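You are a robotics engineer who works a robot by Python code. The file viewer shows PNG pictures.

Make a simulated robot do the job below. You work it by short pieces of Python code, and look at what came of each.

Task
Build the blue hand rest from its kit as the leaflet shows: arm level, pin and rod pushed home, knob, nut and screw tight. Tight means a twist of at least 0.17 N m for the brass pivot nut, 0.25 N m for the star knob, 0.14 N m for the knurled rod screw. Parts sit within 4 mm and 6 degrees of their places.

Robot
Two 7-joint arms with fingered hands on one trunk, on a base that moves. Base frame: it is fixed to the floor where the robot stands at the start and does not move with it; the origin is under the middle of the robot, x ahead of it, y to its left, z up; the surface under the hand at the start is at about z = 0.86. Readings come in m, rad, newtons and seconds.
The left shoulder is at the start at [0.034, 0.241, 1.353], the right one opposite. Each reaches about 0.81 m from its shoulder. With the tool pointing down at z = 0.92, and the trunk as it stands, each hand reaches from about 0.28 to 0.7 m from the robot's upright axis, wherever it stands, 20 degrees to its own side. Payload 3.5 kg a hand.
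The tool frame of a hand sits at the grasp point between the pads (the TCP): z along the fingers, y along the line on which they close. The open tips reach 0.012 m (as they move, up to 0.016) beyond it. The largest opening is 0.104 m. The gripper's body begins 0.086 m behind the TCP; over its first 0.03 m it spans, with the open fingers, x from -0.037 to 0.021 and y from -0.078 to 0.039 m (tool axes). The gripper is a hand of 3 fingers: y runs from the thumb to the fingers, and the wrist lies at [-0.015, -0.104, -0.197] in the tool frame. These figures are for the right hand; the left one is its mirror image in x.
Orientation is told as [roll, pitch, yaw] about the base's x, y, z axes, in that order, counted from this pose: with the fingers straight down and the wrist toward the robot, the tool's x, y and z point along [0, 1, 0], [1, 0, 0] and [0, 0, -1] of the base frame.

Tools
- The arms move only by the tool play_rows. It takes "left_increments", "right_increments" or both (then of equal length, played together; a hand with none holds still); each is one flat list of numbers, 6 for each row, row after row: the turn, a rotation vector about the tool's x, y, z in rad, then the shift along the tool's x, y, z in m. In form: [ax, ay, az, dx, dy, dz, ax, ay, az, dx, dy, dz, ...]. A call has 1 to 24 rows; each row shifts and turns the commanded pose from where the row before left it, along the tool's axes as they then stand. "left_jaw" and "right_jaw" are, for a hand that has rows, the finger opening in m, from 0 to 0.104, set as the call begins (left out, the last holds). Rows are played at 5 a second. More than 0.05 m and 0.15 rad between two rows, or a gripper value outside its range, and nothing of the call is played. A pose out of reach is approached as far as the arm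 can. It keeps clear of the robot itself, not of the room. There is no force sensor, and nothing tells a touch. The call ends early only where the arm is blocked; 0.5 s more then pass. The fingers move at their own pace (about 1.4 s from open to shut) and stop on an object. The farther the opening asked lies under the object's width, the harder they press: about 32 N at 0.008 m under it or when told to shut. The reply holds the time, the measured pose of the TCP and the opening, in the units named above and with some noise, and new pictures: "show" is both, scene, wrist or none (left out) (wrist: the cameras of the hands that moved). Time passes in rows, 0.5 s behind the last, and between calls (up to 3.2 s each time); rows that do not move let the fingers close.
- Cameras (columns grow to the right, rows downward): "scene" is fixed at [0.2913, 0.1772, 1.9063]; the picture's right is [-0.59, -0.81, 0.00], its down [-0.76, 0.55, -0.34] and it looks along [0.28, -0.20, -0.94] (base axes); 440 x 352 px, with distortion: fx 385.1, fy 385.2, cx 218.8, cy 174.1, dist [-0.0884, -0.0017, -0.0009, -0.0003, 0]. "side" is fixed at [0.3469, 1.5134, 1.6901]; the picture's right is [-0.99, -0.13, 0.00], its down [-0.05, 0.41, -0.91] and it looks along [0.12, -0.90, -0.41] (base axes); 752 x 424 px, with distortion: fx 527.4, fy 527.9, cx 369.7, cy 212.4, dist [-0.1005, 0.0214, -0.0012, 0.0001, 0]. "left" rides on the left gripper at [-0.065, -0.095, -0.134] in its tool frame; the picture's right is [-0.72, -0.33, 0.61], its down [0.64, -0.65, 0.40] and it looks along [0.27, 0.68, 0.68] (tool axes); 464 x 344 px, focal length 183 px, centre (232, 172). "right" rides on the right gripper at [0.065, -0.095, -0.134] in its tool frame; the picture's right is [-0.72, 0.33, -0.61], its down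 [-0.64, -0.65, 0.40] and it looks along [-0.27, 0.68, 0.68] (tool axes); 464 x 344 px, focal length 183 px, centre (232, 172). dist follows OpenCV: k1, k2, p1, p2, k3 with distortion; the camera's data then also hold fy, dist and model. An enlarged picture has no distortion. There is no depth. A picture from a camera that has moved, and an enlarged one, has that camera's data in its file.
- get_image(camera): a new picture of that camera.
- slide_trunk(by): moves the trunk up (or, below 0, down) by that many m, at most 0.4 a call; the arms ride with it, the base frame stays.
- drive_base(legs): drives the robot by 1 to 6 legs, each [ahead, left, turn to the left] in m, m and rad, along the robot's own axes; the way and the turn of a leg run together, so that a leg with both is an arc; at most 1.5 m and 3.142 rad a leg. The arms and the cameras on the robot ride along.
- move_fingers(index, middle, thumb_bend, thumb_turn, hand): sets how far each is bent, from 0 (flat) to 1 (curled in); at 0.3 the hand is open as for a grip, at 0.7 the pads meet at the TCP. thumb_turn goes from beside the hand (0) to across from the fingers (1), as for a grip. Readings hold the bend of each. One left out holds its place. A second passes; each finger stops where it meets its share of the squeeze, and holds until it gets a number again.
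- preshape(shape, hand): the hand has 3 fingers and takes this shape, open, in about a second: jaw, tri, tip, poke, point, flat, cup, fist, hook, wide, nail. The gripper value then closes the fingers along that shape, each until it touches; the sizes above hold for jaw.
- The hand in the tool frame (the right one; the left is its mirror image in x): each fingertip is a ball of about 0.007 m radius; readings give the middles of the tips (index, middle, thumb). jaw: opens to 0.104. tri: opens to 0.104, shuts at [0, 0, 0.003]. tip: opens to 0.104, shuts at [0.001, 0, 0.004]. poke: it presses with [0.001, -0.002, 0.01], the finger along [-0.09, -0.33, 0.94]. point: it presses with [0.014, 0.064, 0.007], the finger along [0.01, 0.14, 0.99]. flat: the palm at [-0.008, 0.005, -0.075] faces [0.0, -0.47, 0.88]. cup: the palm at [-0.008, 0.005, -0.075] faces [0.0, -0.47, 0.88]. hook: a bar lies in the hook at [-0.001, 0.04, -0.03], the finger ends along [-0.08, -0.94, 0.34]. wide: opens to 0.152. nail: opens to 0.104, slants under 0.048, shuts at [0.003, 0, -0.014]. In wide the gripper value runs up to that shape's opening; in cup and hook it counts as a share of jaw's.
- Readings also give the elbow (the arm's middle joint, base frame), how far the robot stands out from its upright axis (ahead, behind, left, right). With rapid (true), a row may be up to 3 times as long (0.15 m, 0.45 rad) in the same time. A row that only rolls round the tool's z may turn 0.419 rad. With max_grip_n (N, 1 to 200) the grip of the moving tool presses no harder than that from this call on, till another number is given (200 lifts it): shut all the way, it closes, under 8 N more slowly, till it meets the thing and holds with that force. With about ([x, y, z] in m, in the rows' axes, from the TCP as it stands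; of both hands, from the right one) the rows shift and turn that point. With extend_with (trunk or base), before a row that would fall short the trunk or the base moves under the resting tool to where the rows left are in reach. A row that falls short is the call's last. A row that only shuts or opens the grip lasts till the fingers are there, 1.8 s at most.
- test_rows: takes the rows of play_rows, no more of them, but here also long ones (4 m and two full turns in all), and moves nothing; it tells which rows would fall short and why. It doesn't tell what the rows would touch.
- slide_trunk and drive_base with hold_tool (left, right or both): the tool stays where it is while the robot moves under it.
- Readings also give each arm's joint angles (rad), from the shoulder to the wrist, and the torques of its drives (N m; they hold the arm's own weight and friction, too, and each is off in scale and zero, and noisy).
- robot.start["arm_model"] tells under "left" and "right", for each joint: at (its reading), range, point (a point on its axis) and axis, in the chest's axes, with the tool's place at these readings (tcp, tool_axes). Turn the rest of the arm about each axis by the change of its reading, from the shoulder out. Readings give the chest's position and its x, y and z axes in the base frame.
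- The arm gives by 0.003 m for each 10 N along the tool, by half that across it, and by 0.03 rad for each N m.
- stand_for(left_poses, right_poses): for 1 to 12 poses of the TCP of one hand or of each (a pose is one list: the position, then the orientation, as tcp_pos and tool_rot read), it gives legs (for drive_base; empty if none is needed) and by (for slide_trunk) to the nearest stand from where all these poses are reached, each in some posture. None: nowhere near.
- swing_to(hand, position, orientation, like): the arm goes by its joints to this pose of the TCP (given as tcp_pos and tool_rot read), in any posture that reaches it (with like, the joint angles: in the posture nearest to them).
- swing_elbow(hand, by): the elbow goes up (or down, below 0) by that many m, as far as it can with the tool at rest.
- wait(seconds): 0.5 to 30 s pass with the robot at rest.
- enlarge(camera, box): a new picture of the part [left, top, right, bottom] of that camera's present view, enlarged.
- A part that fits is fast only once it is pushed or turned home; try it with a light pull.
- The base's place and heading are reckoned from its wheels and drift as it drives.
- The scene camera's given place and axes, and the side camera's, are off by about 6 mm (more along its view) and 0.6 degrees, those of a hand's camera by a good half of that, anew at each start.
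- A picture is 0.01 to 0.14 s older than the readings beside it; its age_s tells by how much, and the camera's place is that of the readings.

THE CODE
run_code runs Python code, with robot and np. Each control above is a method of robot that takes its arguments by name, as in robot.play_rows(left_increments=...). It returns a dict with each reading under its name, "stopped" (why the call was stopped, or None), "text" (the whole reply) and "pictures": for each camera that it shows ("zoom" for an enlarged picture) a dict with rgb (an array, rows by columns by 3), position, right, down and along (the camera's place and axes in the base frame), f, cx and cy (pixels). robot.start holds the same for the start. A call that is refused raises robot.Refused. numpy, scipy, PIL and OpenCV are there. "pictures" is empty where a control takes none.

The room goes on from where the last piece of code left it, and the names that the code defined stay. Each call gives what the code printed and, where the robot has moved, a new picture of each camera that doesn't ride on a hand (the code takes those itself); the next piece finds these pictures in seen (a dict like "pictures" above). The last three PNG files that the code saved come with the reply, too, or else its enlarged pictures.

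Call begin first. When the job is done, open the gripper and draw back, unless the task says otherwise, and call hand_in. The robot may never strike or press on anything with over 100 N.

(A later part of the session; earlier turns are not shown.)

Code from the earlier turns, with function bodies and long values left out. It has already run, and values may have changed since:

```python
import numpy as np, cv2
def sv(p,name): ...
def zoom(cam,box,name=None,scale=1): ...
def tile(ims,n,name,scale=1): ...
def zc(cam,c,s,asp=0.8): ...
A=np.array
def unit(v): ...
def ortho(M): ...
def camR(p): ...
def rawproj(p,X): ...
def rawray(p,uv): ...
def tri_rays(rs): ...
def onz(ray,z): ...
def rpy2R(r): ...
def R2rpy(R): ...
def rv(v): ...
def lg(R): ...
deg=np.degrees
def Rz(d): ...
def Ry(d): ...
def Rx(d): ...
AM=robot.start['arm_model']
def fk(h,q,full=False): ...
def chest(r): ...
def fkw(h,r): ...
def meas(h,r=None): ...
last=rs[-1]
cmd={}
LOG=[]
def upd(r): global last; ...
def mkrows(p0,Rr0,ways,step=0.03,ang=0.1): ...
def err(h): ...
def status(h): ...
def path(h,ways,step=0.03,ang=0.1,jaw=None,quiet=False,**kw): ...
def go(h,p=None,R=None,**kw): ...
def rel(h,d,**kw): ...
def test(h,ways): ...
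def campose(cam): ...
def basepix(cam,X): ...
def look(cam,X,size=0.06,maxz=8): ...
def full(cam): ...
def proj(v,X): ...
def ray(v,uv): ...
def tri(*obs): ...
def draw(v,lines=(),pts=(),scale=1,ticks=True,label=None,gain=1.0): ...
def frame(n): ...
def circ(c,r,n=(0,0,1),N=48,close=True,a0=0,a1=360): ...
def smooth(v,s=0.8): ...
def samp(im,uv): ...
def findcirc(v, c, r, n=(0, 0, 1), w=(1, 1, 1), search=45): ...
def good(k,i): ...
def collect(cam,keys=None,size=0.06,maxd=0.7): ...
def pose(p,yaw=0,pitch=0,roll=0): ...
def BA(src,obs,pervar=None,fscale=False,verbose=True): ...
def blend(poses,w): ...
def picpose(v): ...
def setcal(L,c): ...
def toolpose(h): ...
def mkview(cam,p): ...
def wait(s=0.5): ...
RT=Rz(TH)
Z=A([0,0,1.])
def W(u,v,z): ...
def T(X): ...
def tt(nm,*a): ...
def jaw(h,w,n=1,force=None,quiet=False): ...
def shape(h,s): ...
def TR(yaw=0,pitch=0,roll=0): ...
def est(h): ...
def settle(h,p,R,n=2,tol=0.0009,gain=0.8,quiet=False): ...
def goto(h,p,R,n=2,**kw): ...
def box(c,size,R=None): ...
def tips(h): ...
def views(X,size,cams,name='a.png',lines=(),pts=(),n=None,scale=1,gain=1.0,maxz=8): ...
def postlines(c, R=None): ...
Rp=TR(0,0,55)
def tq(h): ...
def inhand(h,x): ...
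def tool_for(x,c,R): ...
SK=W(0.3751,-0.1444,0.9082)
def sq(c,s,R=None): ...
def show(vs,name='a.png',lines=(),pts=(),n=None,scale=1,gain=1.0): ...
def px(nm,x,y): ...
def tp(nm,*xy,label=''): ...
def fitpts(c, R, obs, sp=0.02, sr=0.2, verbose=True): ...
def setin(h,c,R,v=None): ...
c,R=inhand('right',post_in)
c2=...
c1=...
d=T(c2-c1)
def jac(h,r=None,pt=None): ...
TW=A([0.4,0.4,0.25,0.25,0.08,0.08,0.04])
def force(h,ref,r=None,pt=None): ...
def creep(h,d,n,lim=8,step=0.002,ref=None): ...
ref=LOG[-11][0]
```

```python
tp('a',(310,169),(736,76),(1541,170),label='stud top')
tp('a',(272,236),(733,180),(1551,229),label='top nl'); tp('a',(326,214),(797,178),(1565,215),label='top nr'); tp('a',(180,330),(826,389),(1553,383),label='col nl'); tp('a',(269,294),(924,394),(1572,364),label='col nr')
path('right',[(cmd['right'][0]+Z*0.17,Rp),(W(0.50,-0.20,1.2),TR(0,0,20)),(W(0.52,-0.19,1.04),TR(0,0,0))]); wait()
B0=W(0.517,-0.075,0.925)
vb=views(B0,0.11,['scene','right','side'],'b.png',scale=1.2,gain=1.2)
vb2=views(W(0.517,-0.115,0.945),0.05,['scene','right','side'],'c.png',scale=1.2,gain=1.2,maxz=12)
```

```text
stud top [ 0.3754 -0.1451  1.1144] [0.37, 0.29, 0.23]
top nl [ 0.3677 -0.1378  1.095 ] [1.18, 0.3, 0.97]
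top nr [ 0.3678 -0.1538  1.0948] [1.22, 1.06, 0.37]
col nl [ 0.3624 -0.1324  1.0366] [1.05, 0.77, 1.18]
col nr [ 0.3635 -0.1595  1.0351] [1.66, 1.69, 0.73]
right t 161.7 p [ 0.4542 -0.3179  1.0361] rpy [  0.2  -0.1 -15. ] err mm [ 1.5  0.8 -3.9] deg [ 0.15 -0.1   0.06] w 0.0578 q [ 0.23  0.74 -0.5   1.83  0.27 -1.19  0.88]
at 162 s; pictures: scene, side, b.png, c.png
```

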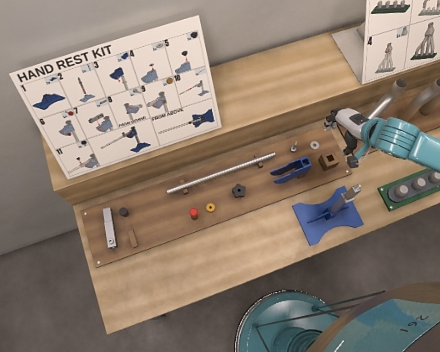

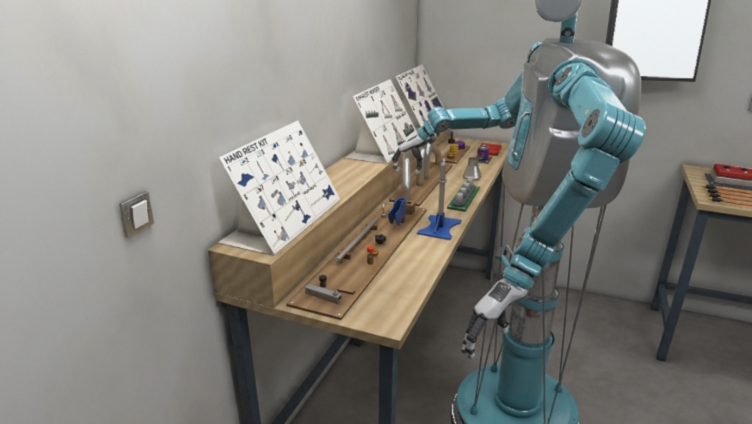

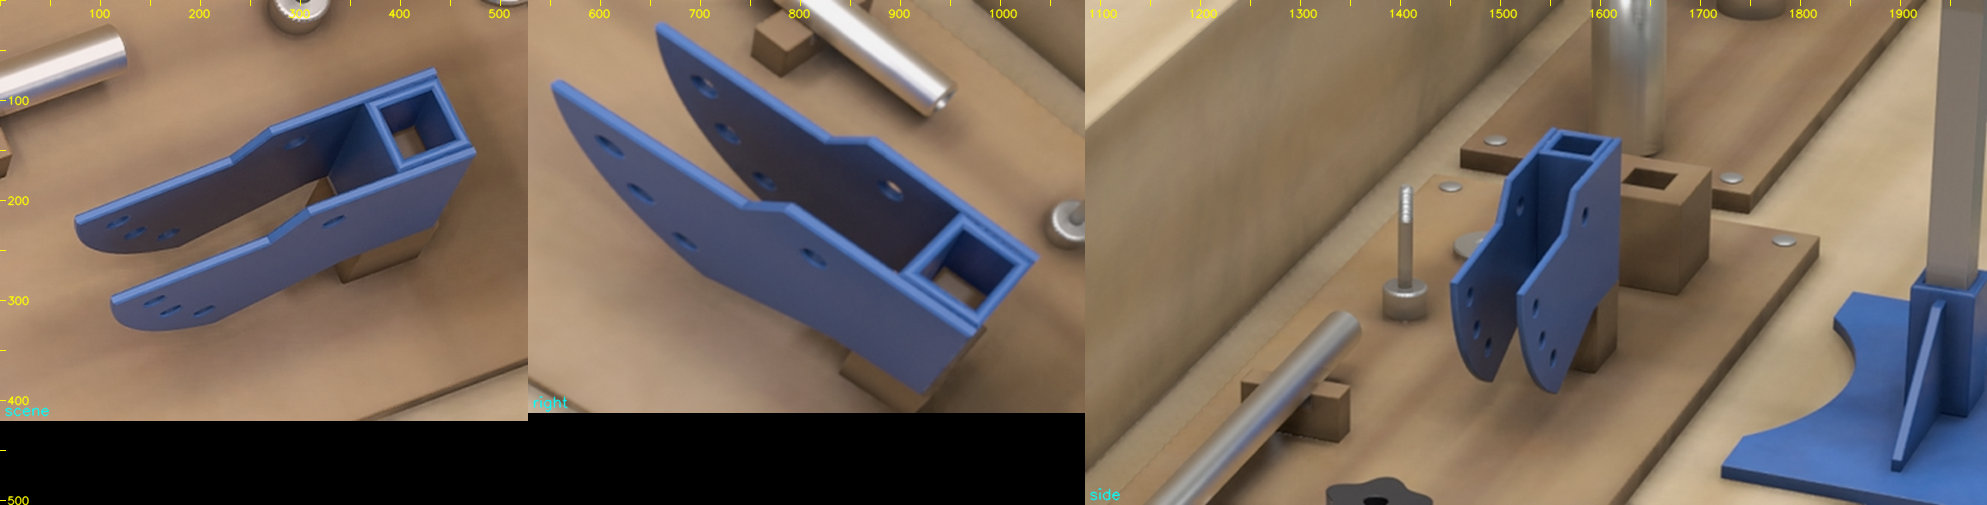

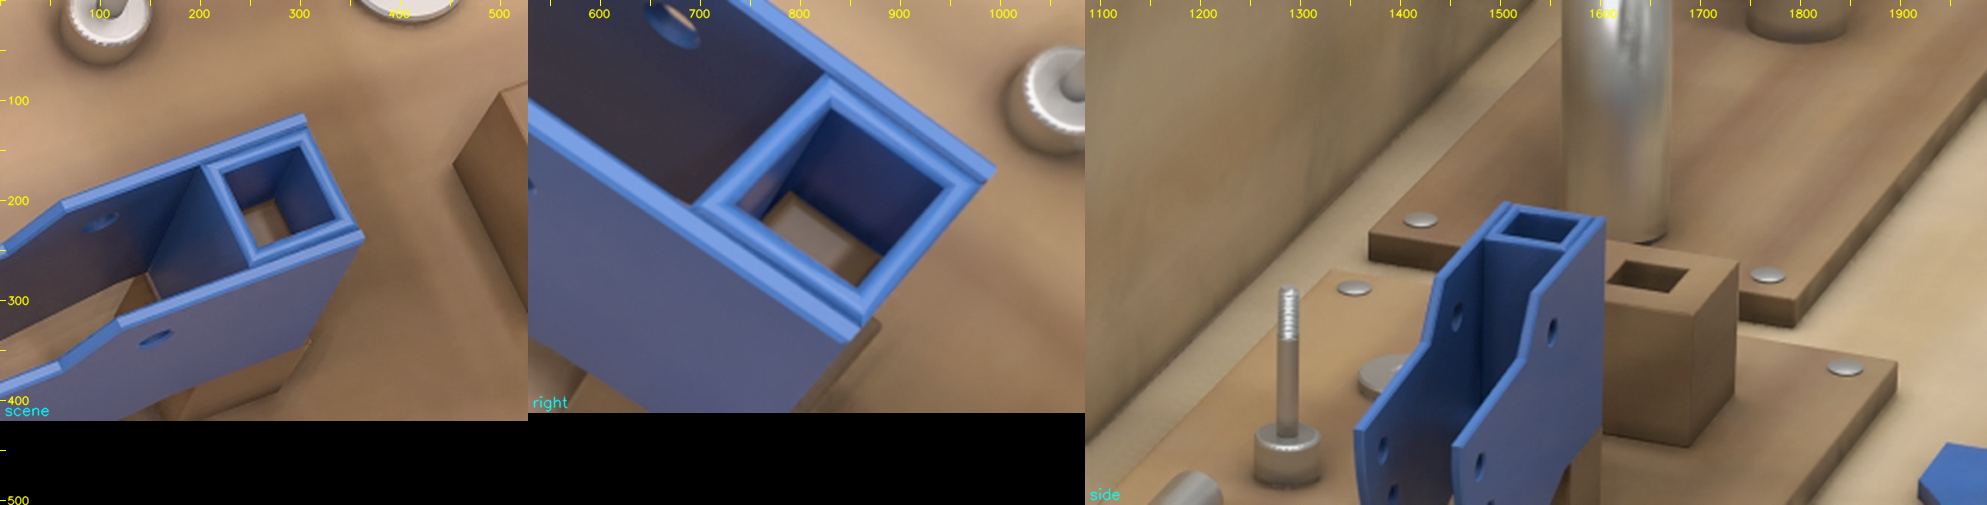

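```python
Bp={}
Bp['in fl']=tp('c',(225,172),(832,107),(1497,234),label='in fl')
Bp['in fr']=tp('c',(300,146),(946,188),(1518,212),label='in fr')
Bp['in nr']=tp('c',(337,218),(857,288),(1579,218),label='in nr')
Bp['in nl']=tp('c',(262,247),(734,204),(1561,242),label='in nl')
tp('c',(304,113),(997,168),(1504,201),label='out fr'); tp('c',(365,238),(850,343),(1606,217),label='out nr')
tp('c',(156,338),(1552,331),label='piv near'); tp('b',(334,221),(813,256),(1585,214),label='piv near')
tp('b',(296,142),(890,190),(1520,206),label='piv far in')
tp('b',(154,300),(609,146),(1535,307),label='h1'); tp('b',(170,310),(640,194),(1541,337),label='h2'); tp('b',(204,311),(684,241),(1553,357),label='h3')
tp('b',(118,222),(704,86),(1470,296),label='h1 far in')
tp('b',(113,303),(551,86),(1524,294),label='tip near'); tp('b',(75,217),(661,23),(1451,283),label='tip far')
tp('b',(310,213),(786,210),(1577,193),label='shoulder top'); tp('b',(271,243),(744,210),(1570,235),label='shoulder bot')
tp('b',(212,323),(703,274),(1556,392),label='low corner'); tp('b',(430,227),(921,396),label='rear bottom')
tp('c',(303,348),(1603,377)) 
tp('b',(343,283),(838,372),(1596,373),label='peg bottom nl')
tp('c',(273,198),(792,192),label='inner bottom?')
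```

```text
in fl [ 0.5257 -0.1098  0.9501] [0.65, 0.31, 0.41]
in fr [ 0.5258 -0.126   0.9499] [0.7, 0.36, 0.37]
in nr [ 0.5091 -0.1259  0.951 ] [0.52, 0.28, 0.27]
in nl [ 0.5087 -0.1096  0.9508] [0.52, 0.57, 0.26]
out fr [ 0.5312 -0.1291  0.9512] [0.53, 0.51, 0.24]
out nr [ 0.5033 -0.1293  0.951 ] [0.31, 0.44, 0.17]
piv near [ 0.503  -0.0884  0.935 ] [0.18, 0.18]
piv near [ 0.5028 -0.0878  0.9361] [0.4, 0.47, 0.15]
piv far in [ 0.529  -0.0881  0.9349] [0.3, 0.37, 0.19]
h1 [ 0.5031 -0.0347  0.9199] [0.2, 0.19, 0.1]
h2 [ 0.503  -0.0427  0.904 ] [0.24, 0.21, 0.32]
h3 [ 0.5028 -0.0554  0.8906] [0.31, 0.34, 0.12]
h1 far in [ 0.5289 -0.0348  0.9198] [0.23, 0.39, 0.16]
tip near [ 0.5031 -0.0207  0.931 ] [0.28, 0.37, 0.51]
tip far [ 0.5312 -0.0205  0.9307] [0.2, 0.29, 0.24]
shoulder top [ 0.5035 -0.0782  0.9486] [0.19, 0.62, 0.67]
shoulder bot [ 0.5028 -0.0689  0.9351] [0.29, 0.6, 0.74]
low corner [ 0.5032 -0.0614  0.8733] [0.42, 0.33, 0.1]
rear bottom [ 0.5041 -0.1307  0.8876] [0.11, 0.11]
 [ 0.4994 -0.1241  0.9078] [1.45, 1.45]
peg bottom nl [ 0.5037 -0.1073  0.8613] [0.29, 0.72, 0.6]
inner bottom? [ 0.5136 -0.1137  0.9562] [1.63, 1.63]
at 162 s; pictures: none, as the robot has not moved
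```

```python
Bc=W(0.5173,-0.1177,0.951)
PROF=A([(-.0115,0),(.039,0),(.049,-.016),(.097,-.020),(.094,-.036),(.086,-.052),(.073,-.067),(.056,-.078),(.0115,-.060),(-.0115,-.060),(-.0115,0)])
PIV=A([0,.0295,-.0157]); H1=A([0,.083,-.031])
def brklines(c,R,holes=True):
    L=[]
    for s in (-1,1):
        L.append(c+np.c_[np.full(len(PROF),s*.0142),PROF]@R.T)
    if holes:
        for hp in (PIV,H1): L.append(circ(c+R@(hp+[-.0142,0,0]),0.0034,R[:,0],24))
    L.append(sq(c,0.0166,R)); L.append(sq(c-R[:,2]*0.06,0.023,R))
    return L
Rb=TR(0,0,20); pg=Bc+W(0,0.026,-0.030)-Rb[:,2]*0.003
path('right',[(pg+Z*0.10,Rb)]); jaw('right',0.056)
goto('right',pg,Rb,step=0.015); jaw('right',0.04)
vs=views(pg+Z*0.01,0.12,['scene','right','side'],lines=brklines(Bc,RT),pts=tips('right'),scale=1.2)
print([T(t-Bc).round(4) for t in tips('right')])
```

```text
right t 163.5 p [ 0.4728 -0.2274  1.0222] rpy [ 19.9   0.1 -15.1] err mm [-2.6 -3.4 -1.6] deg [-0.04  0.07  0.  ] w 0.0578 q [ 0.21  0.6  -0.49  1.74  0.34 -0.95  0.97]
right tri w 0.0562 tips [[8.5, 36.1, 4.5], [-9.3, 35.8, 3.7], [-0.6, -36.7, 2.5]] [0.48, 0.48, 0.49, 1.0]
right at [ 0.5179 -0.0926  0.9232] off mm [ 0.6  0.1 -0.6] deg [-0.07  0.02  0.04] q [ 0.21  0.46 -0.54  1.37  0.26 -0.64  0.91]
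right tri w 0.037 tips [[8.1, 26.3, 4.0], [-9.4, 26.7, 3.3], [0.3, -25.2, 2.8]] [0.55, 0.56, 0.56, 1.0]
[array([ 0.0268,  0.034 , -0.0276]), array([ 0.0272,  0.0173, -0.0329]), array([-0.0247,  0.0262, -0.0292])]
at 168 s; pictures: scene, side, a.png
```

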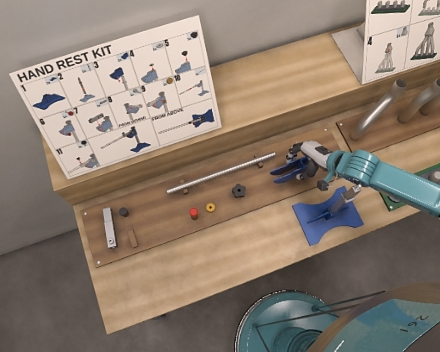

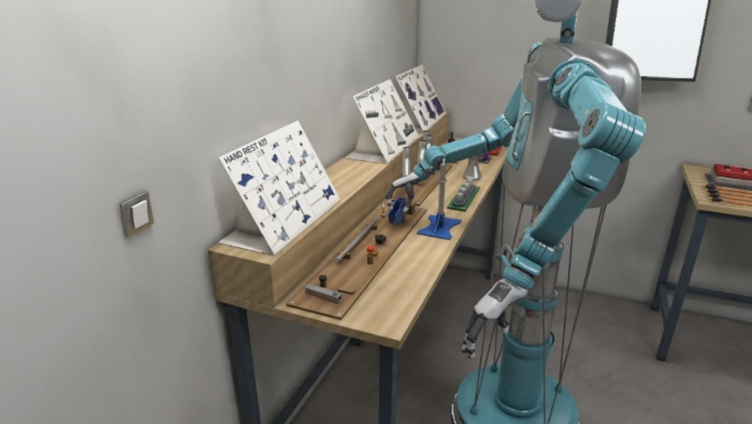

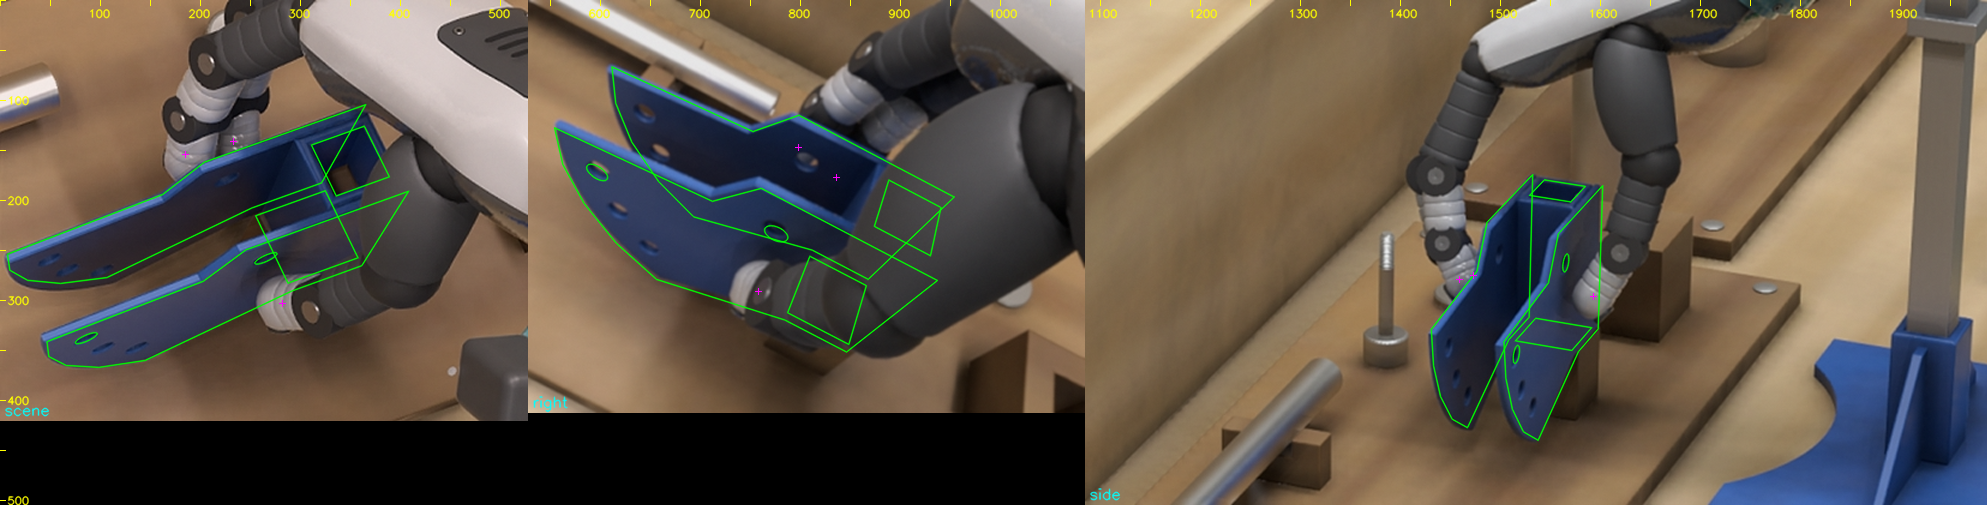

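```python
PB=W(0.3753,-0.1449,0.856)
def baselines(c=None,R=None):
    return box(W(0.375,-0.1445,0.8535),(0.1236,0.169,0.005))[1:2]+[sq(SK,0.0245)]
vs=views(PB+Z*0.23,0.16,['scene','side'],lines=postlines(PB),scale=1.3)
vs=views(PB+Z*0.03,0.18,['scene','side'],'b.png',lines=postlines(PB)+baselines(),scale=1.3)
c,C=chest(last); P,R,ax,p=fk('right',last['right_joint angles'],True); print(T(p@C.T+c).round(3)); print(tq('right'))
```

```text
[[ 0.069 -0.161  1.459]
 [ 0.086 -0.225  1.459]
 [ 0.112 -0.26   1.38 ]
 [ 0.193 -0.322  1.193]
 [ 0.267 -0.285  1.148]
 [ 0.414 -0.174  1.105]
 [ 0.447 -0.159  1.064]]
[ 8.57  3.24  2.99  4.57 -0.1   0.71  0.03]
at 168 s; pictures: a.png, b.png
```

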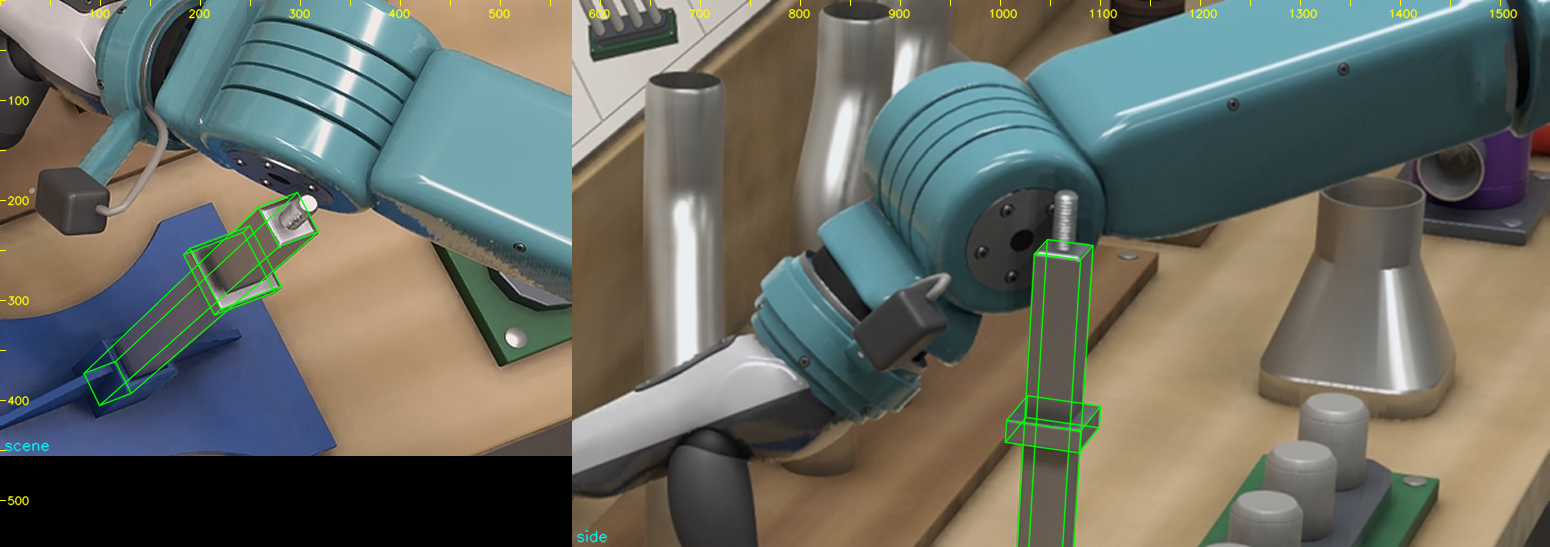

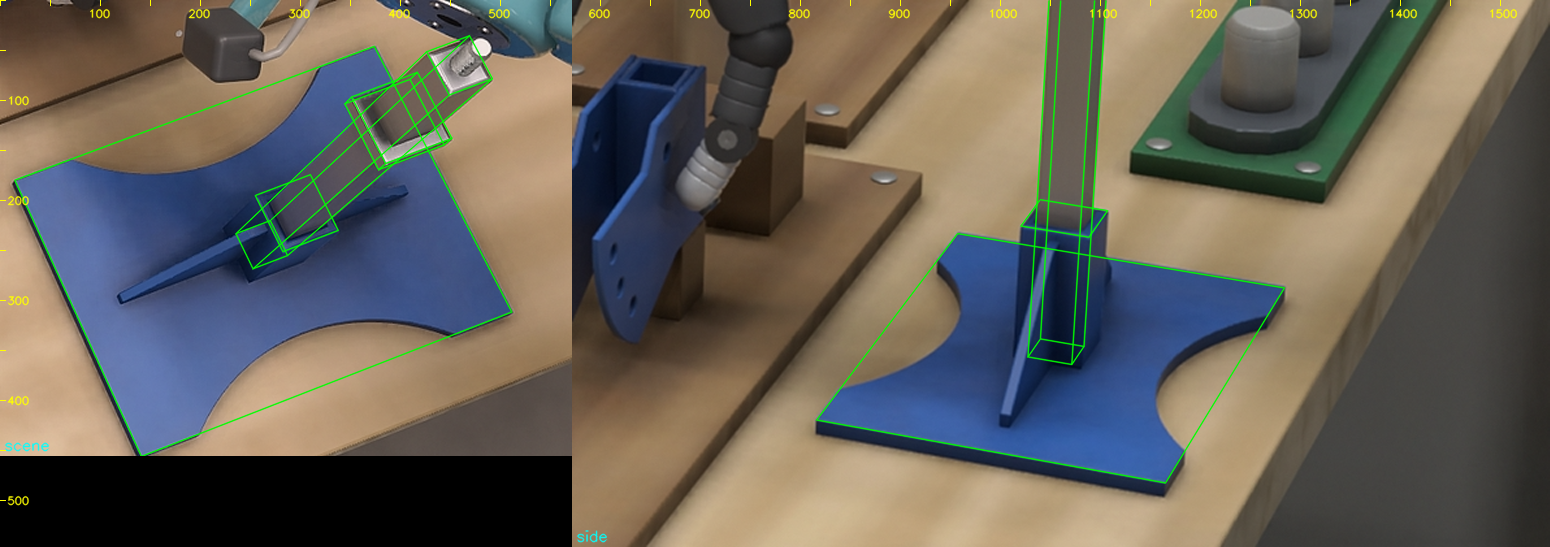

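```python
def ik(h,P,R,q0,r=None,it=60,qref=None):
    r=r or last; c,C=chest(r); P=C.T@(P-c); R=C.T@R; q=A(q0,float).copy(); lo,hi=A(AM[h]['range']).T
    for i in range(it):
        p,Q,ax,pt=fk(h,q,True); e=np.r_[P-p,0.3*lg(R@Q.T)]
        if np.linalg.norm(e)<2e-5: break
        J=np.c_[np.cross(ax,p-pt),0.3*ax].T
        w=np.clip(np.minimum(q-lo,hi-q)/0.3,0.03,1)
        Jw=J*w; dq=w*(Jw.T@np.linalg.solve(Jw@Jw.T+1e-5*np.eye(6),e))
        q=np.clip(q+dq*min(1,0.3/(np.abs(dq).max()+1e-9)),lo+0.01,hi-0.01)
    return q,np.linalg.norm(e)
def seg(a,b,r,n=None,r2=None):
    a,b=A(a,float),A(b,float); n=n or max(2,int(np.linalg.norm(b-a)/(r*0.6))+1); t=np.linspace(0,1,n)[:,None]
    return np.c_[a+(b-a)*t,r+((r2 or r)-r)*t]
def handsph(h,w=0.04,fingers=True):
    y=w/2+0.007
    S={'palm':np.r_[seg((-.012,-.055,-.135),(-.008,-.02,-.105),.03),seg((-.008,-.02,-.105),(-.003,.028,-.085),.025,r2=.02)],
       'flange':seg((-.015,-.104,-.197),(-.015,-.06,-.143),.039),
       'cam':np.r_[seg((.068,-.102,-.142),(.068,-.102,-.142),.021,1),seg((.068,-.102,-.142),(.02,-.075,-.15),.009)]}
    if fingers:
        f=[]
        for x in (.009,-.01): f+=[seg((x,y,.003),(x,y+.011,-.014),.0075),seg((x,y+.011,-.014),(x,y*.6+.027,-.036),.0095),seg((x,y*.6+.027,-.036),(x,.034,-.08),.0105)]
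        f+=[seg((0,-y,.002),(0,-y-.01,-.016),.008,r2=.0095),seg((0,-y-.01,-.016),(0,-y*.6-.026,-.048),.0105),seg((0,-y*.6-.026,-.048),(-.003,-.032,-.09),.014,r2=.018)]
        S['fingers']=np.concatenate(f)
    if h=='left':
        for k in S: S[k]=S[k]*[-1,1,1,1]
    return S
def armsph(h,P,R,q=None,w=0.04,fingers=True,r=None):
    S={k:np.c_[P+s[:,:3]@R.T,s[:,3]] for k,s in handsph(h,w,fingers).items()}
    if q is not None:
        c,C=chest(r or last); _,_,ax,p=fk(h,q,True); p=p@C.T+c; ax=ax@C.T
        S['wrist']=seg(p[5]-ax[5]*.006,p[5]+ax[5]*.006,.046,2); S['fore']=np.r_[seg(p[5],p[4],.04),seg(p[4],p[3],.052)]; S['upper']=seg(p[3],p[1],.06)
    return S
OB={} # name: (centre in bench axes, half size)
def setob(n,lo,hi): OB[n]=((A(lo)+A(hi))/2,(A(hi)-A(lo))/2)
setob('table',(.284,-1.3,.80),(.85,.53,.851)); setob('mat',(.464,-.267,.85),(.63,.509,.860)); setob('shelf',(.66,-1.3,.85),(.85,.53,1.0))
setob('leaflet',(.68,.0,1.0),(.85,.45,1.25)); setob('leaflet2',(.68,-.85,1.0),(.85,-.36,1.25)); setob('pipes',(.5,-.75,.86),(.63,-.32,1.1)); setob('green',(.31,-.6,.85),(.39,-.3,.905))
setob('post',(.362,-.158,.856),(.389,-.131,1.04)); setob('posttop',(.367,-.153,1.04),(.384,-.136,1.115)); setob('base',(.313,-.229,.85),(.437,-.06,.857)); setob('rib',(.372,-.21,.85),(.378,-.08,.905))
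setob('block',(.497,-.229,.86),(.537,-.189,.90)); setob('bolt',(.584,-.14,.86),(.601,-.123,.915))
def clear(S,skip=()):
    out=[]
    for k,s in S.items():
        X=s[:,:3]@RT
        for n,(c,hs) in OB.items():
            if n in skip or (k,n) in skip: continue
            d=np.abs(X-c)-hs; dd=np.linalg.norm(np.maximum(d,0),axis=1)+np.minimum(d.max(1),0)-s[:,3]
            out.append((round(float(dd.min())*1000),k,n))
    return sorted(out)
def check(h,ways,w=None,skip=(),n=3,q0=None,start=None,r=None,ret=False,quiet=False):
    w=last[h+'_width'] if w is None else w
    _,poses=mkrows(*(start or cmd[h]),ways,0.02,0.12); q=A(last[h+'_joint angles'] if q0 is None else q0); best={}; worst=0
    o='left' if h=='right' else 'right'
    So=np.concatenate(list(armsph(o,*est(o),A(last[o+'_joint angles']),last[o+'_width']).values()))
    for i,(P,R) in enumerate(poses):
        q,e=ik(h,P,R,q,r); worst=max(worst,e); S=armsph(h,P,R,q,w,r=r)
        cl=clear(S,skip)[:4]; Sa=np.concatenate(list(S.values()))
        cl.append((round(float((np.linalg.norm(Sa[:,None,:3]-So[None,:,:3],axis=2)-Sa[:,None,3]-So[None,:,3]).min())*1000),'arm','other arm'))
        for d,k,nm in cl:
            if d<best.get((k,nm),(999,))[0]: best[k,nm]=(d,i)
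    b=sorted((d,k,'%d/%d'%(i+1,len(poses))) for k,(d,i) in best.items())
    if not quiet: print('clear',b[:n],'ik err %.1f'%(worst*1000),'q',q.round(2))
    return q if ret else b[0][0]
print(clear(armsph('right',*est('right'),A(last['right_joint angles'])))[:4])
Rb=TR(0,0,30); pg=Bc+W(-0.0003,0.026,-0.030)-Rb[:,2]*0.003
check('right',[(pg,Rb),(pg+Z*0.09,Rb),(pg+Z*0.27,Rb)])
goto('right',pg,Rb,ang=0.04)
jaw('right',0.034); jaw('right',0.0,force=25); wait(); print([T(t-Bc).round(4) for t in tips('right')])
vs=views(pg+Z*0.01,0.12,['scene','right','side'],lines=brklines(Bc,RT),pts=tips('right'),scale=1.2)
```

```text
[(-15, 'wrist', 'posttop'), (-3, 'flange', 'posttop'), (-3, 'fore', 'posttop'), (22, 'flange', 'post')]
clear [(-5, ('wrist', 'posttop'), '1/16'), (7, ('fore', 'posttop'), '1/16'), (8, ('flange', 'posttop'), '1/16')] ik err 0.0 q [ 0.36  0.8  -0.36  2.09  0.69 -1.21  1.1 ]
right at [ 0.5177 -0.0932  0.9241] off mm [0.7 0.  0.5] deg [ 0.1  -0.2  -0.03] q [ 0.21  0.53 -0.58  1.31  0.52 -0.43  0.84]
right tri w 0.0353 tips [[9.6, 24.4, 4.0], [-8.7, 23.5, 3.8], [0.1, -24.6, 2.2]] [0.57, 0.57, 0.55, 1.0]
right tri w 0.0235 tips [[8.8, 19.5, 3.4], [-9.5, 19.2, 4.3], [-0.7, -19.1, 1.6]] [0.61, 0.61, 0.6, 1.0]
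[array([ 0.0207,  0.0344, -0.0252]), array([ 0.0204,  0.019 , -0.0351]), array([-0.0179,  0.0252, -0.0285])]
at 173 s; pictures: scene, side, a.png
```

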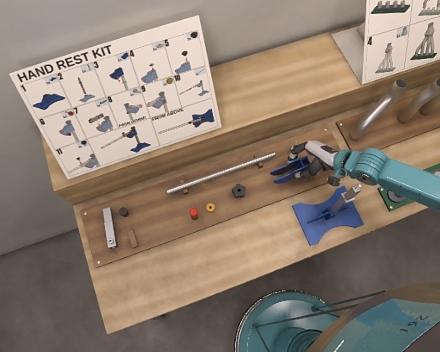

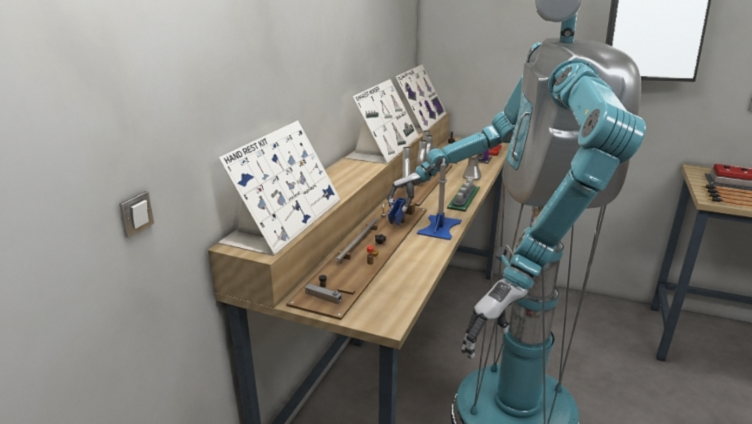

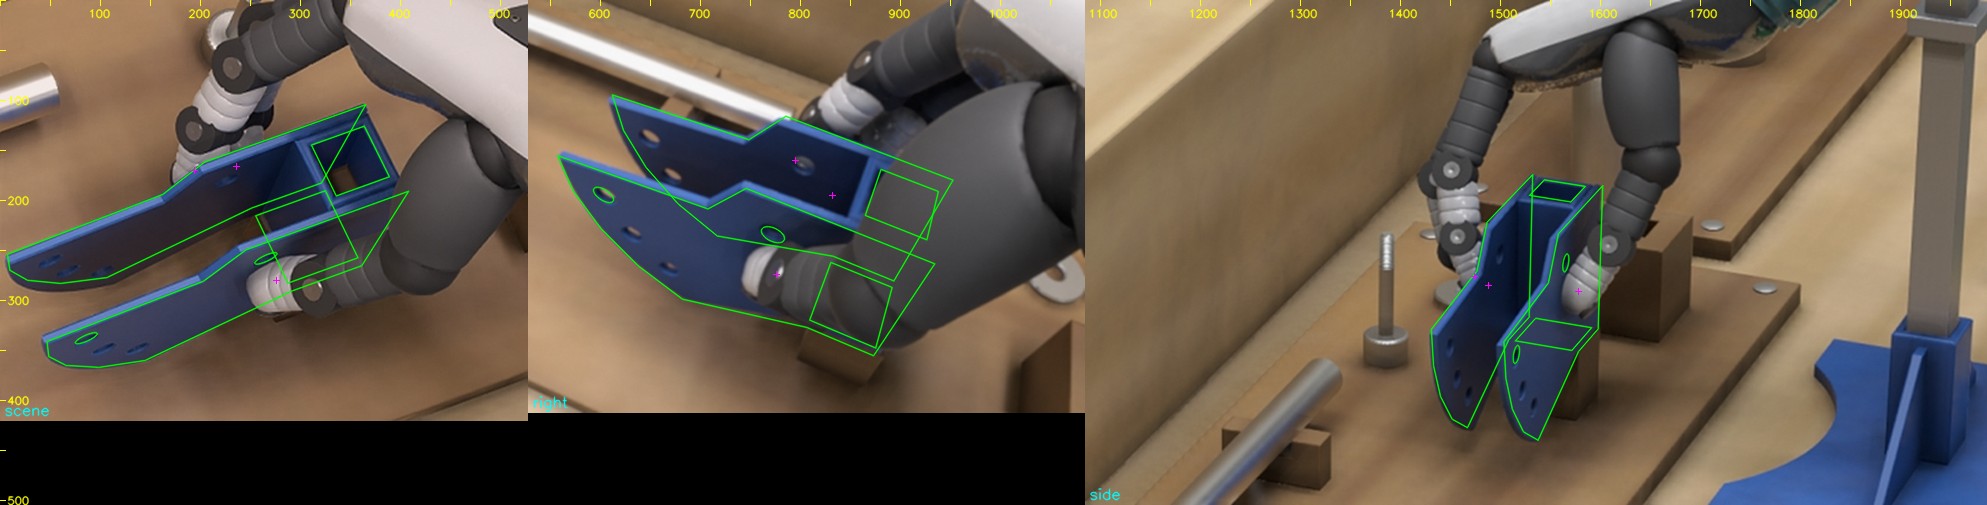

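```python
brk_in=setin('right',Bc,RT)
creep('right',Z*0.01,7,lim=15,step=0.004)
BT=W(0.3754,-0.1451,1.0965)   # bracket's top middle when seated
ways=[tool_for(brk_in,Bc+Z*0.25,RT),tool_for(brk_in,BT+Z*0.105,RT)]
check('right',ways); path('right',ways,step=0.015)
goto('right',*tool_for(brk_in,BT+Z*0.087,RT),step=0.006); wait()
c,R=inhand('right',brk_in)
vs=views(c+W(0,0.035,-0.045),0.13,['scene','right','side'],lines=brklines(c,R)+postlines(PB),scale=1.2)
show(vs,'b.png',scale=1.2,gain=1.3)
```

```text
[ 0.5177 -0.0926  0.9347] lag [-1.5 -0.8 -1.6] F [-0.  -1.   4.9] w 0.0224
[ 0.5174 -0.0922  0.945 ] lag [-1.8 -0.4 -1.3] F [-0.6 -1.1  5.9] w 0.0224
[ 0.518  -0.0921  0.954 ] lag [-1.1 -0.3 -2.3] F [-1.4 -1.8  6.7] w 0.0225
[ 0.519  -0.0924  0.9643] lag [-0.2 -0.5 -2. ] F [-1.7 -1.8  7. ] w 0.0225
[ 0.5176 -0.0923  0.9738] lag [-1.5 -0.4 -2.5] F [ 0.9 -0.1  4.4] w 0.0225
[ 0.5165 -0.091   0.9843] lag [-2.7  0.9 -2. ] F [ 1.1 -0.5  4.9] w 0.0225
[ 0.5169 -0.0917  0.9951] lag [-2.2  0.2 -1.2] F [ 1.1 -0.1  4.5] w 0.0225
clear [(37, ('flange', 'posttop'), '1/17'), (37, ('wrist', 'posttop'), '1/17'), (47, ('fingers', 'posttop'), '17/17')] ik err 29.3 q [-0.16  1.19 -0.31  2.5   0.41 -1.02  1.58]
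!! off clock: 184.4
left_tcp_pos: [0.2219, 0.5802, 0.9823]
left_tool_rot: [-0.003, -0.002, 0.784]
left_width: 0.1039
left_shape: jaw
left_bend: [0.3, 0.3, 0.3, 0.97]
left_fingertips: [[-0.0061, 0.0573, 0.0033], [0.0112, 0.0589, 0.0036], [0.0, -0.0596, 0.0019]]
left_joint angles: [0.625, 1.588, -1.805, 1.782, -0.175, -0.641, 2.428]
left_joint torques: [2.56, 8.38, 2.64, 0.15, -0.25, -0.38, -0.03]
left_elb
right t 184.4 p [ 0.3481 -0.2143  1.1731] rpy [ 30.2  -0.2 -15.1] err mm [15.7 -0.4 -1.7] deg [ 0.1  -0.03 -0.12] w 0.0212 q [-0.18  0.96 -0.18  2.51  0.49 -1.13  1.32]
Traceback (most recent call last):
  File "code39", line 6, in <module>
    check('right',ways); path('right',ways,step=0.015)
                         ~~~~^^^^^^^^^^^^^^^^^^^^^^^^^
  File "code7", line 59, in path
    print('!! off',r['text'][:400]); status(h); raise RuntimeError('move ended off its aim')
                                                ^^^^^^^^^^^^^^^^^^^^^^^^^^^^^^^^^^^^^^^^^^^^
RuntimeError: move ended off its aim
at 184 s; pictures: scene, side
```

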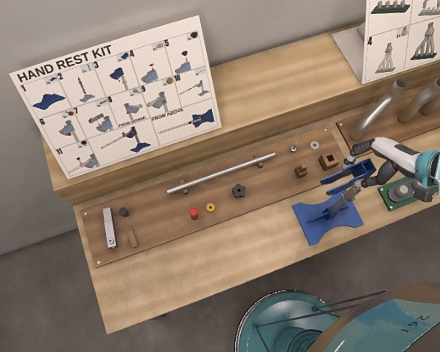

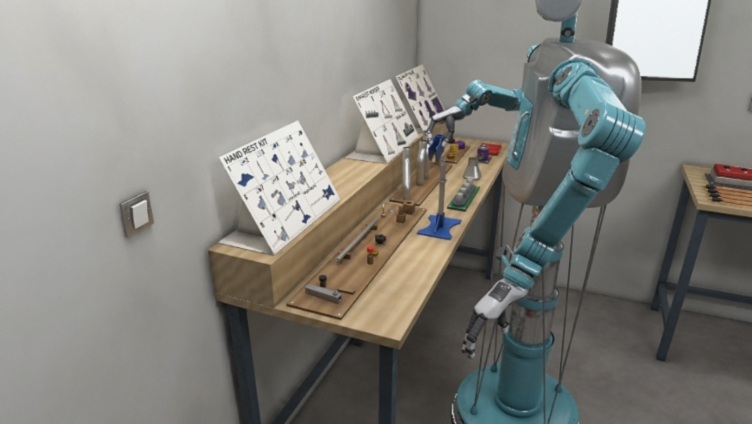

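```python
print(last['text']); print(last.keys())
print(robot.test_rows(right_increments=[0,0,0,0,0,0])['text'])
print([T(t).round(4) for t in tips('right')], cmd['right'][0])
```

```text
clock: 184.4
left_tcp_pos: [0.2219, 0.5802, 0.9823]
left_tool_rot: [-0.003, -0.002, 0.784]
left_width: 0.1039
left_shape: jaw
left_bend: [0.3, 0.3, 0.3, 0.97]
left_fingertips: [[-0.0061, 0.0573, 0.0033], [0.0112, 0.0589, 0.0036], [0.0, -0.0596, 0.0019]]
left_joint angles: [0.625, 1.588, -1.805, 1.782, -0.175, -0.641, 2.428]
left_joint torques: [2.56, 8.38, 2.64, 0.15, -0.25, -0.38, -0.03]
left_elbow: [0.0331, 0.5461, 1.4366]
right_tcp_pos: [0.3481, -0.2143, 1.1731]
right_tool_rot: [0.527, -0.003, -0.264]
right_width: 0.0212
right_shape: tri
right_bend: [0.61, 0.6, 0.61, 1.0]
right_fingertips: [[0.0088, 0.0195, 0.0034], [-0.0088, 0.0192, 0.0048], [-0.0005, -0.0191, 0.002]]
right_joint angles: [-0.176, 0.956, -0.18, 2.51, 0.49, -1.131, 1.325]
right_joint torques: [5.32, 6.57, 4.98, 4.73, -0.48, 1.2, 0.15]
right_elbow: [0.0199, -0.4814, 1.2819]
right hand out of reach, approached as far as the arm can: row 21 (row 21: joint 4 at its end (1 is at the shoulder); short by 0.004 m and 0.0 rad)
right joints allow a turn about the tool's z of: [0.0, -0.698]
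trunk travel left (down, up): [-0.552, 0.202]
robot x, y, heading: [-0.0, 0.0019, 0.0]
stands out: [0.399, 0.24, 0.648, 0.56]
chest position: [0.0039, 0.0001, 1.4587]
chest axes: [[0.9999, 0.0, -0.0114], [0.0, 1.0, 0.0001], [0.0114, -0.0001, 0.9999]]
dict_keys(['stopped', 'text', 'clock', 'left_tcp_pos', 'left_tool_rot', 'left_width', 'left_shape', 'left_bend', 'left_fingertips', 'left_joint angles', 'left_joint torques', 'left_elbow', 'right_tcp_pos', 'right_tool_rot', 'right_width', 'right_shape', 'right_bend', 'right_fingertips', 'right_joint angles', 'right_joint torques', 'right_elbow', 'right hand out of reach, approached as far as the arm can', "right joints allow a turn about the tool's z of", 'trunk travel left (down, up)', 'robot x, y, heading', 'stands out', 'chest position', 'chest axes', 'pictures'])
every row is in reach
right fingertips at the last pose, as now bent (base frame): [[0.37, -0.211, 1.173], [0.366, -0.225, 1.163], [0.331, -0.21, 1.17]]
[array([ 0.4097, -0.1074,  1.1745]), array([ 0.4094, -0.1219,  1.1644]), array([ 0.3711, -0.1161,  1.1709])] [ 0.3324 -0.2139  1.1748]
at 184 s; pictures: scene, side
```

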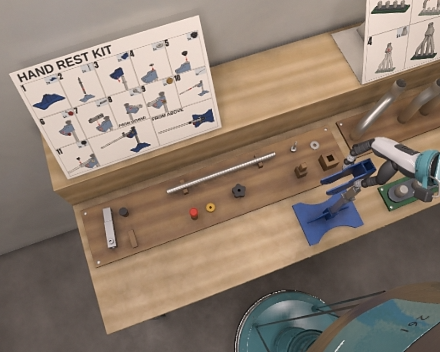

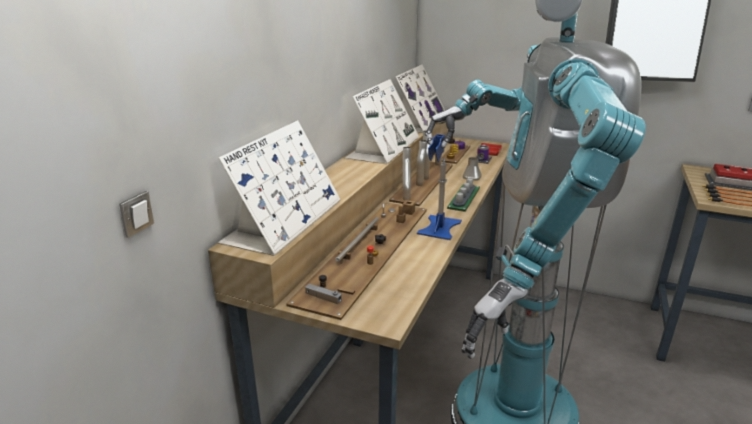

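```python
import re, json
def cmdtips(h):
    t=robot.test_rows(**{h+'_increments':[0.]*6})['text']
    return A(json.loads(re.search(r'base frame\): (\[\[.*\]\])',t).group(1)))
def resync(h,keepR=False,verbose=True):
    R=cmd[h][1] if keepR else est(h)[1]
    P=(cmdtips(h)-A(last[h+'_fingertips'])@R.T).mean(0)
    if verbose: print(h,'cmd re-synced by mm',((P-cmd[h][0])*1000).round(1),'deg',deg(lg(R@cmd[h][1].T)).round(2),'from reading mm',((P-est(h)[0])*1000).round(1))
    cmd[h]=(P,R)
resync('right',True); resync('left',True)
r=upd(robot.slide_trunk(by=0.12,hold_tool='right'))
resync('right',True); resync('left',True); status('right'); status('left')
```

```text
right cmd re-synced by mm [16.5 -1.3 -3.1] deg [0. 0. 0.] from reading mm [ 0.9 -1.  -1. ]
left cmd re-synced by mm [0.9 0.5 0.9] deg [0. 0. 0.] from reading mm [-0.3  0.4 -0.5]
right cmd re-synced by mm [-1.   1.1  0.4] deg [0. 0. 0.] from reading mm [-1.  -0.3  0.9]
left cmd re-synced by mm [  0.   0. 120.] deg [0. 0. 0.] from reading mm [-0.8  1.   0.7]
right t 186.8 p [ 0.3485 -0.2135  1.1709] rpy [ 30.1  -0.2 -15.1] err mm [ 0.6  0.5 -1.2] deg [-0.01  0.   -0.12] w 0.0212 q [-0.27  0.8  -0.35  2.19  0.26 -0.8   1.23]
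left t 186.8 p [0.2216 0.5789 1.1003] rpy [-0.1 -0.1 44.9] err mm [ 0.7 -1.6 -0.6] deg [-0.   -0.16 -0.08] w 0.1039 q [ 0.29  1.58 -1.47  1.78 -0.16 -0.64  2.42]
at 187 s; pictures: scene, side
```

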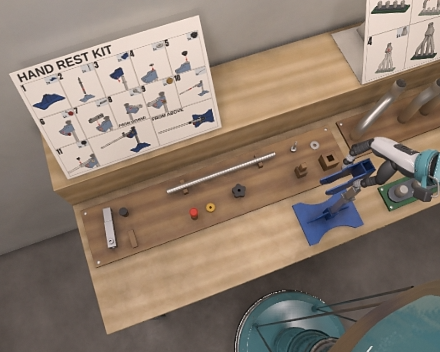

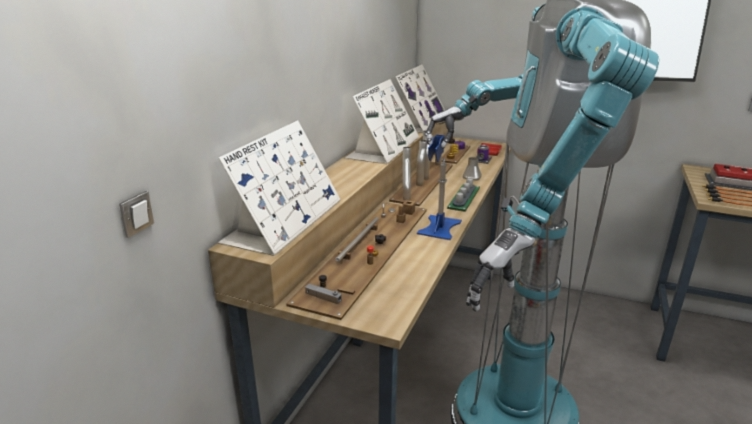

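```python
def safe(h,ways,mind=5,skip=(),**kw):
    t=test(h,ways)
    if 'every row is in reach' not in t: print(t); raise RuntimeError('not in reach')
    d=check(h,ways,skip=skip,w=kw.get('jaw'))
    if d<mind: raise RuntimeError('too close')
    return path(h,ways,**kw)
safe('right',[tool_for(brk_in,BT+Z*0.100,RT)],step=0.01,quiet=True)
goto('right',*tool_for(brk_in,BT+Z*0.087,RT),step=0.006); wait()
c,R=inhand('right',brk_in)
vs=views(c+W(0,0.035,-0.045),0.13,['scene','right','side'],lines=brklines(c,R)+postlines(PB),scale=1.2)
show(vs,'b.png',scale=1.2,gain=1.3)
```

```text
clear [(42, ('fingers', 'posttop'), '1/1'), (109, ('palm', 'posttop'), '1/1'), (115, ('fingers', 'post'), '1/1')] ik err 0.0 q [-0.35  0.81 -0.32  2.22  0.22 -0.78  1.25]
right at [ 0.3773 -0.1201  1.1562] off mm [ 0.7  0.  -0.6] deg [ 0.    0.04 -0.12] q [-0.35  0.78 -0.34  2.18  0.21 -0.75  1.24]
at 190 s; pictures: scene, side, a.png, b.png
```

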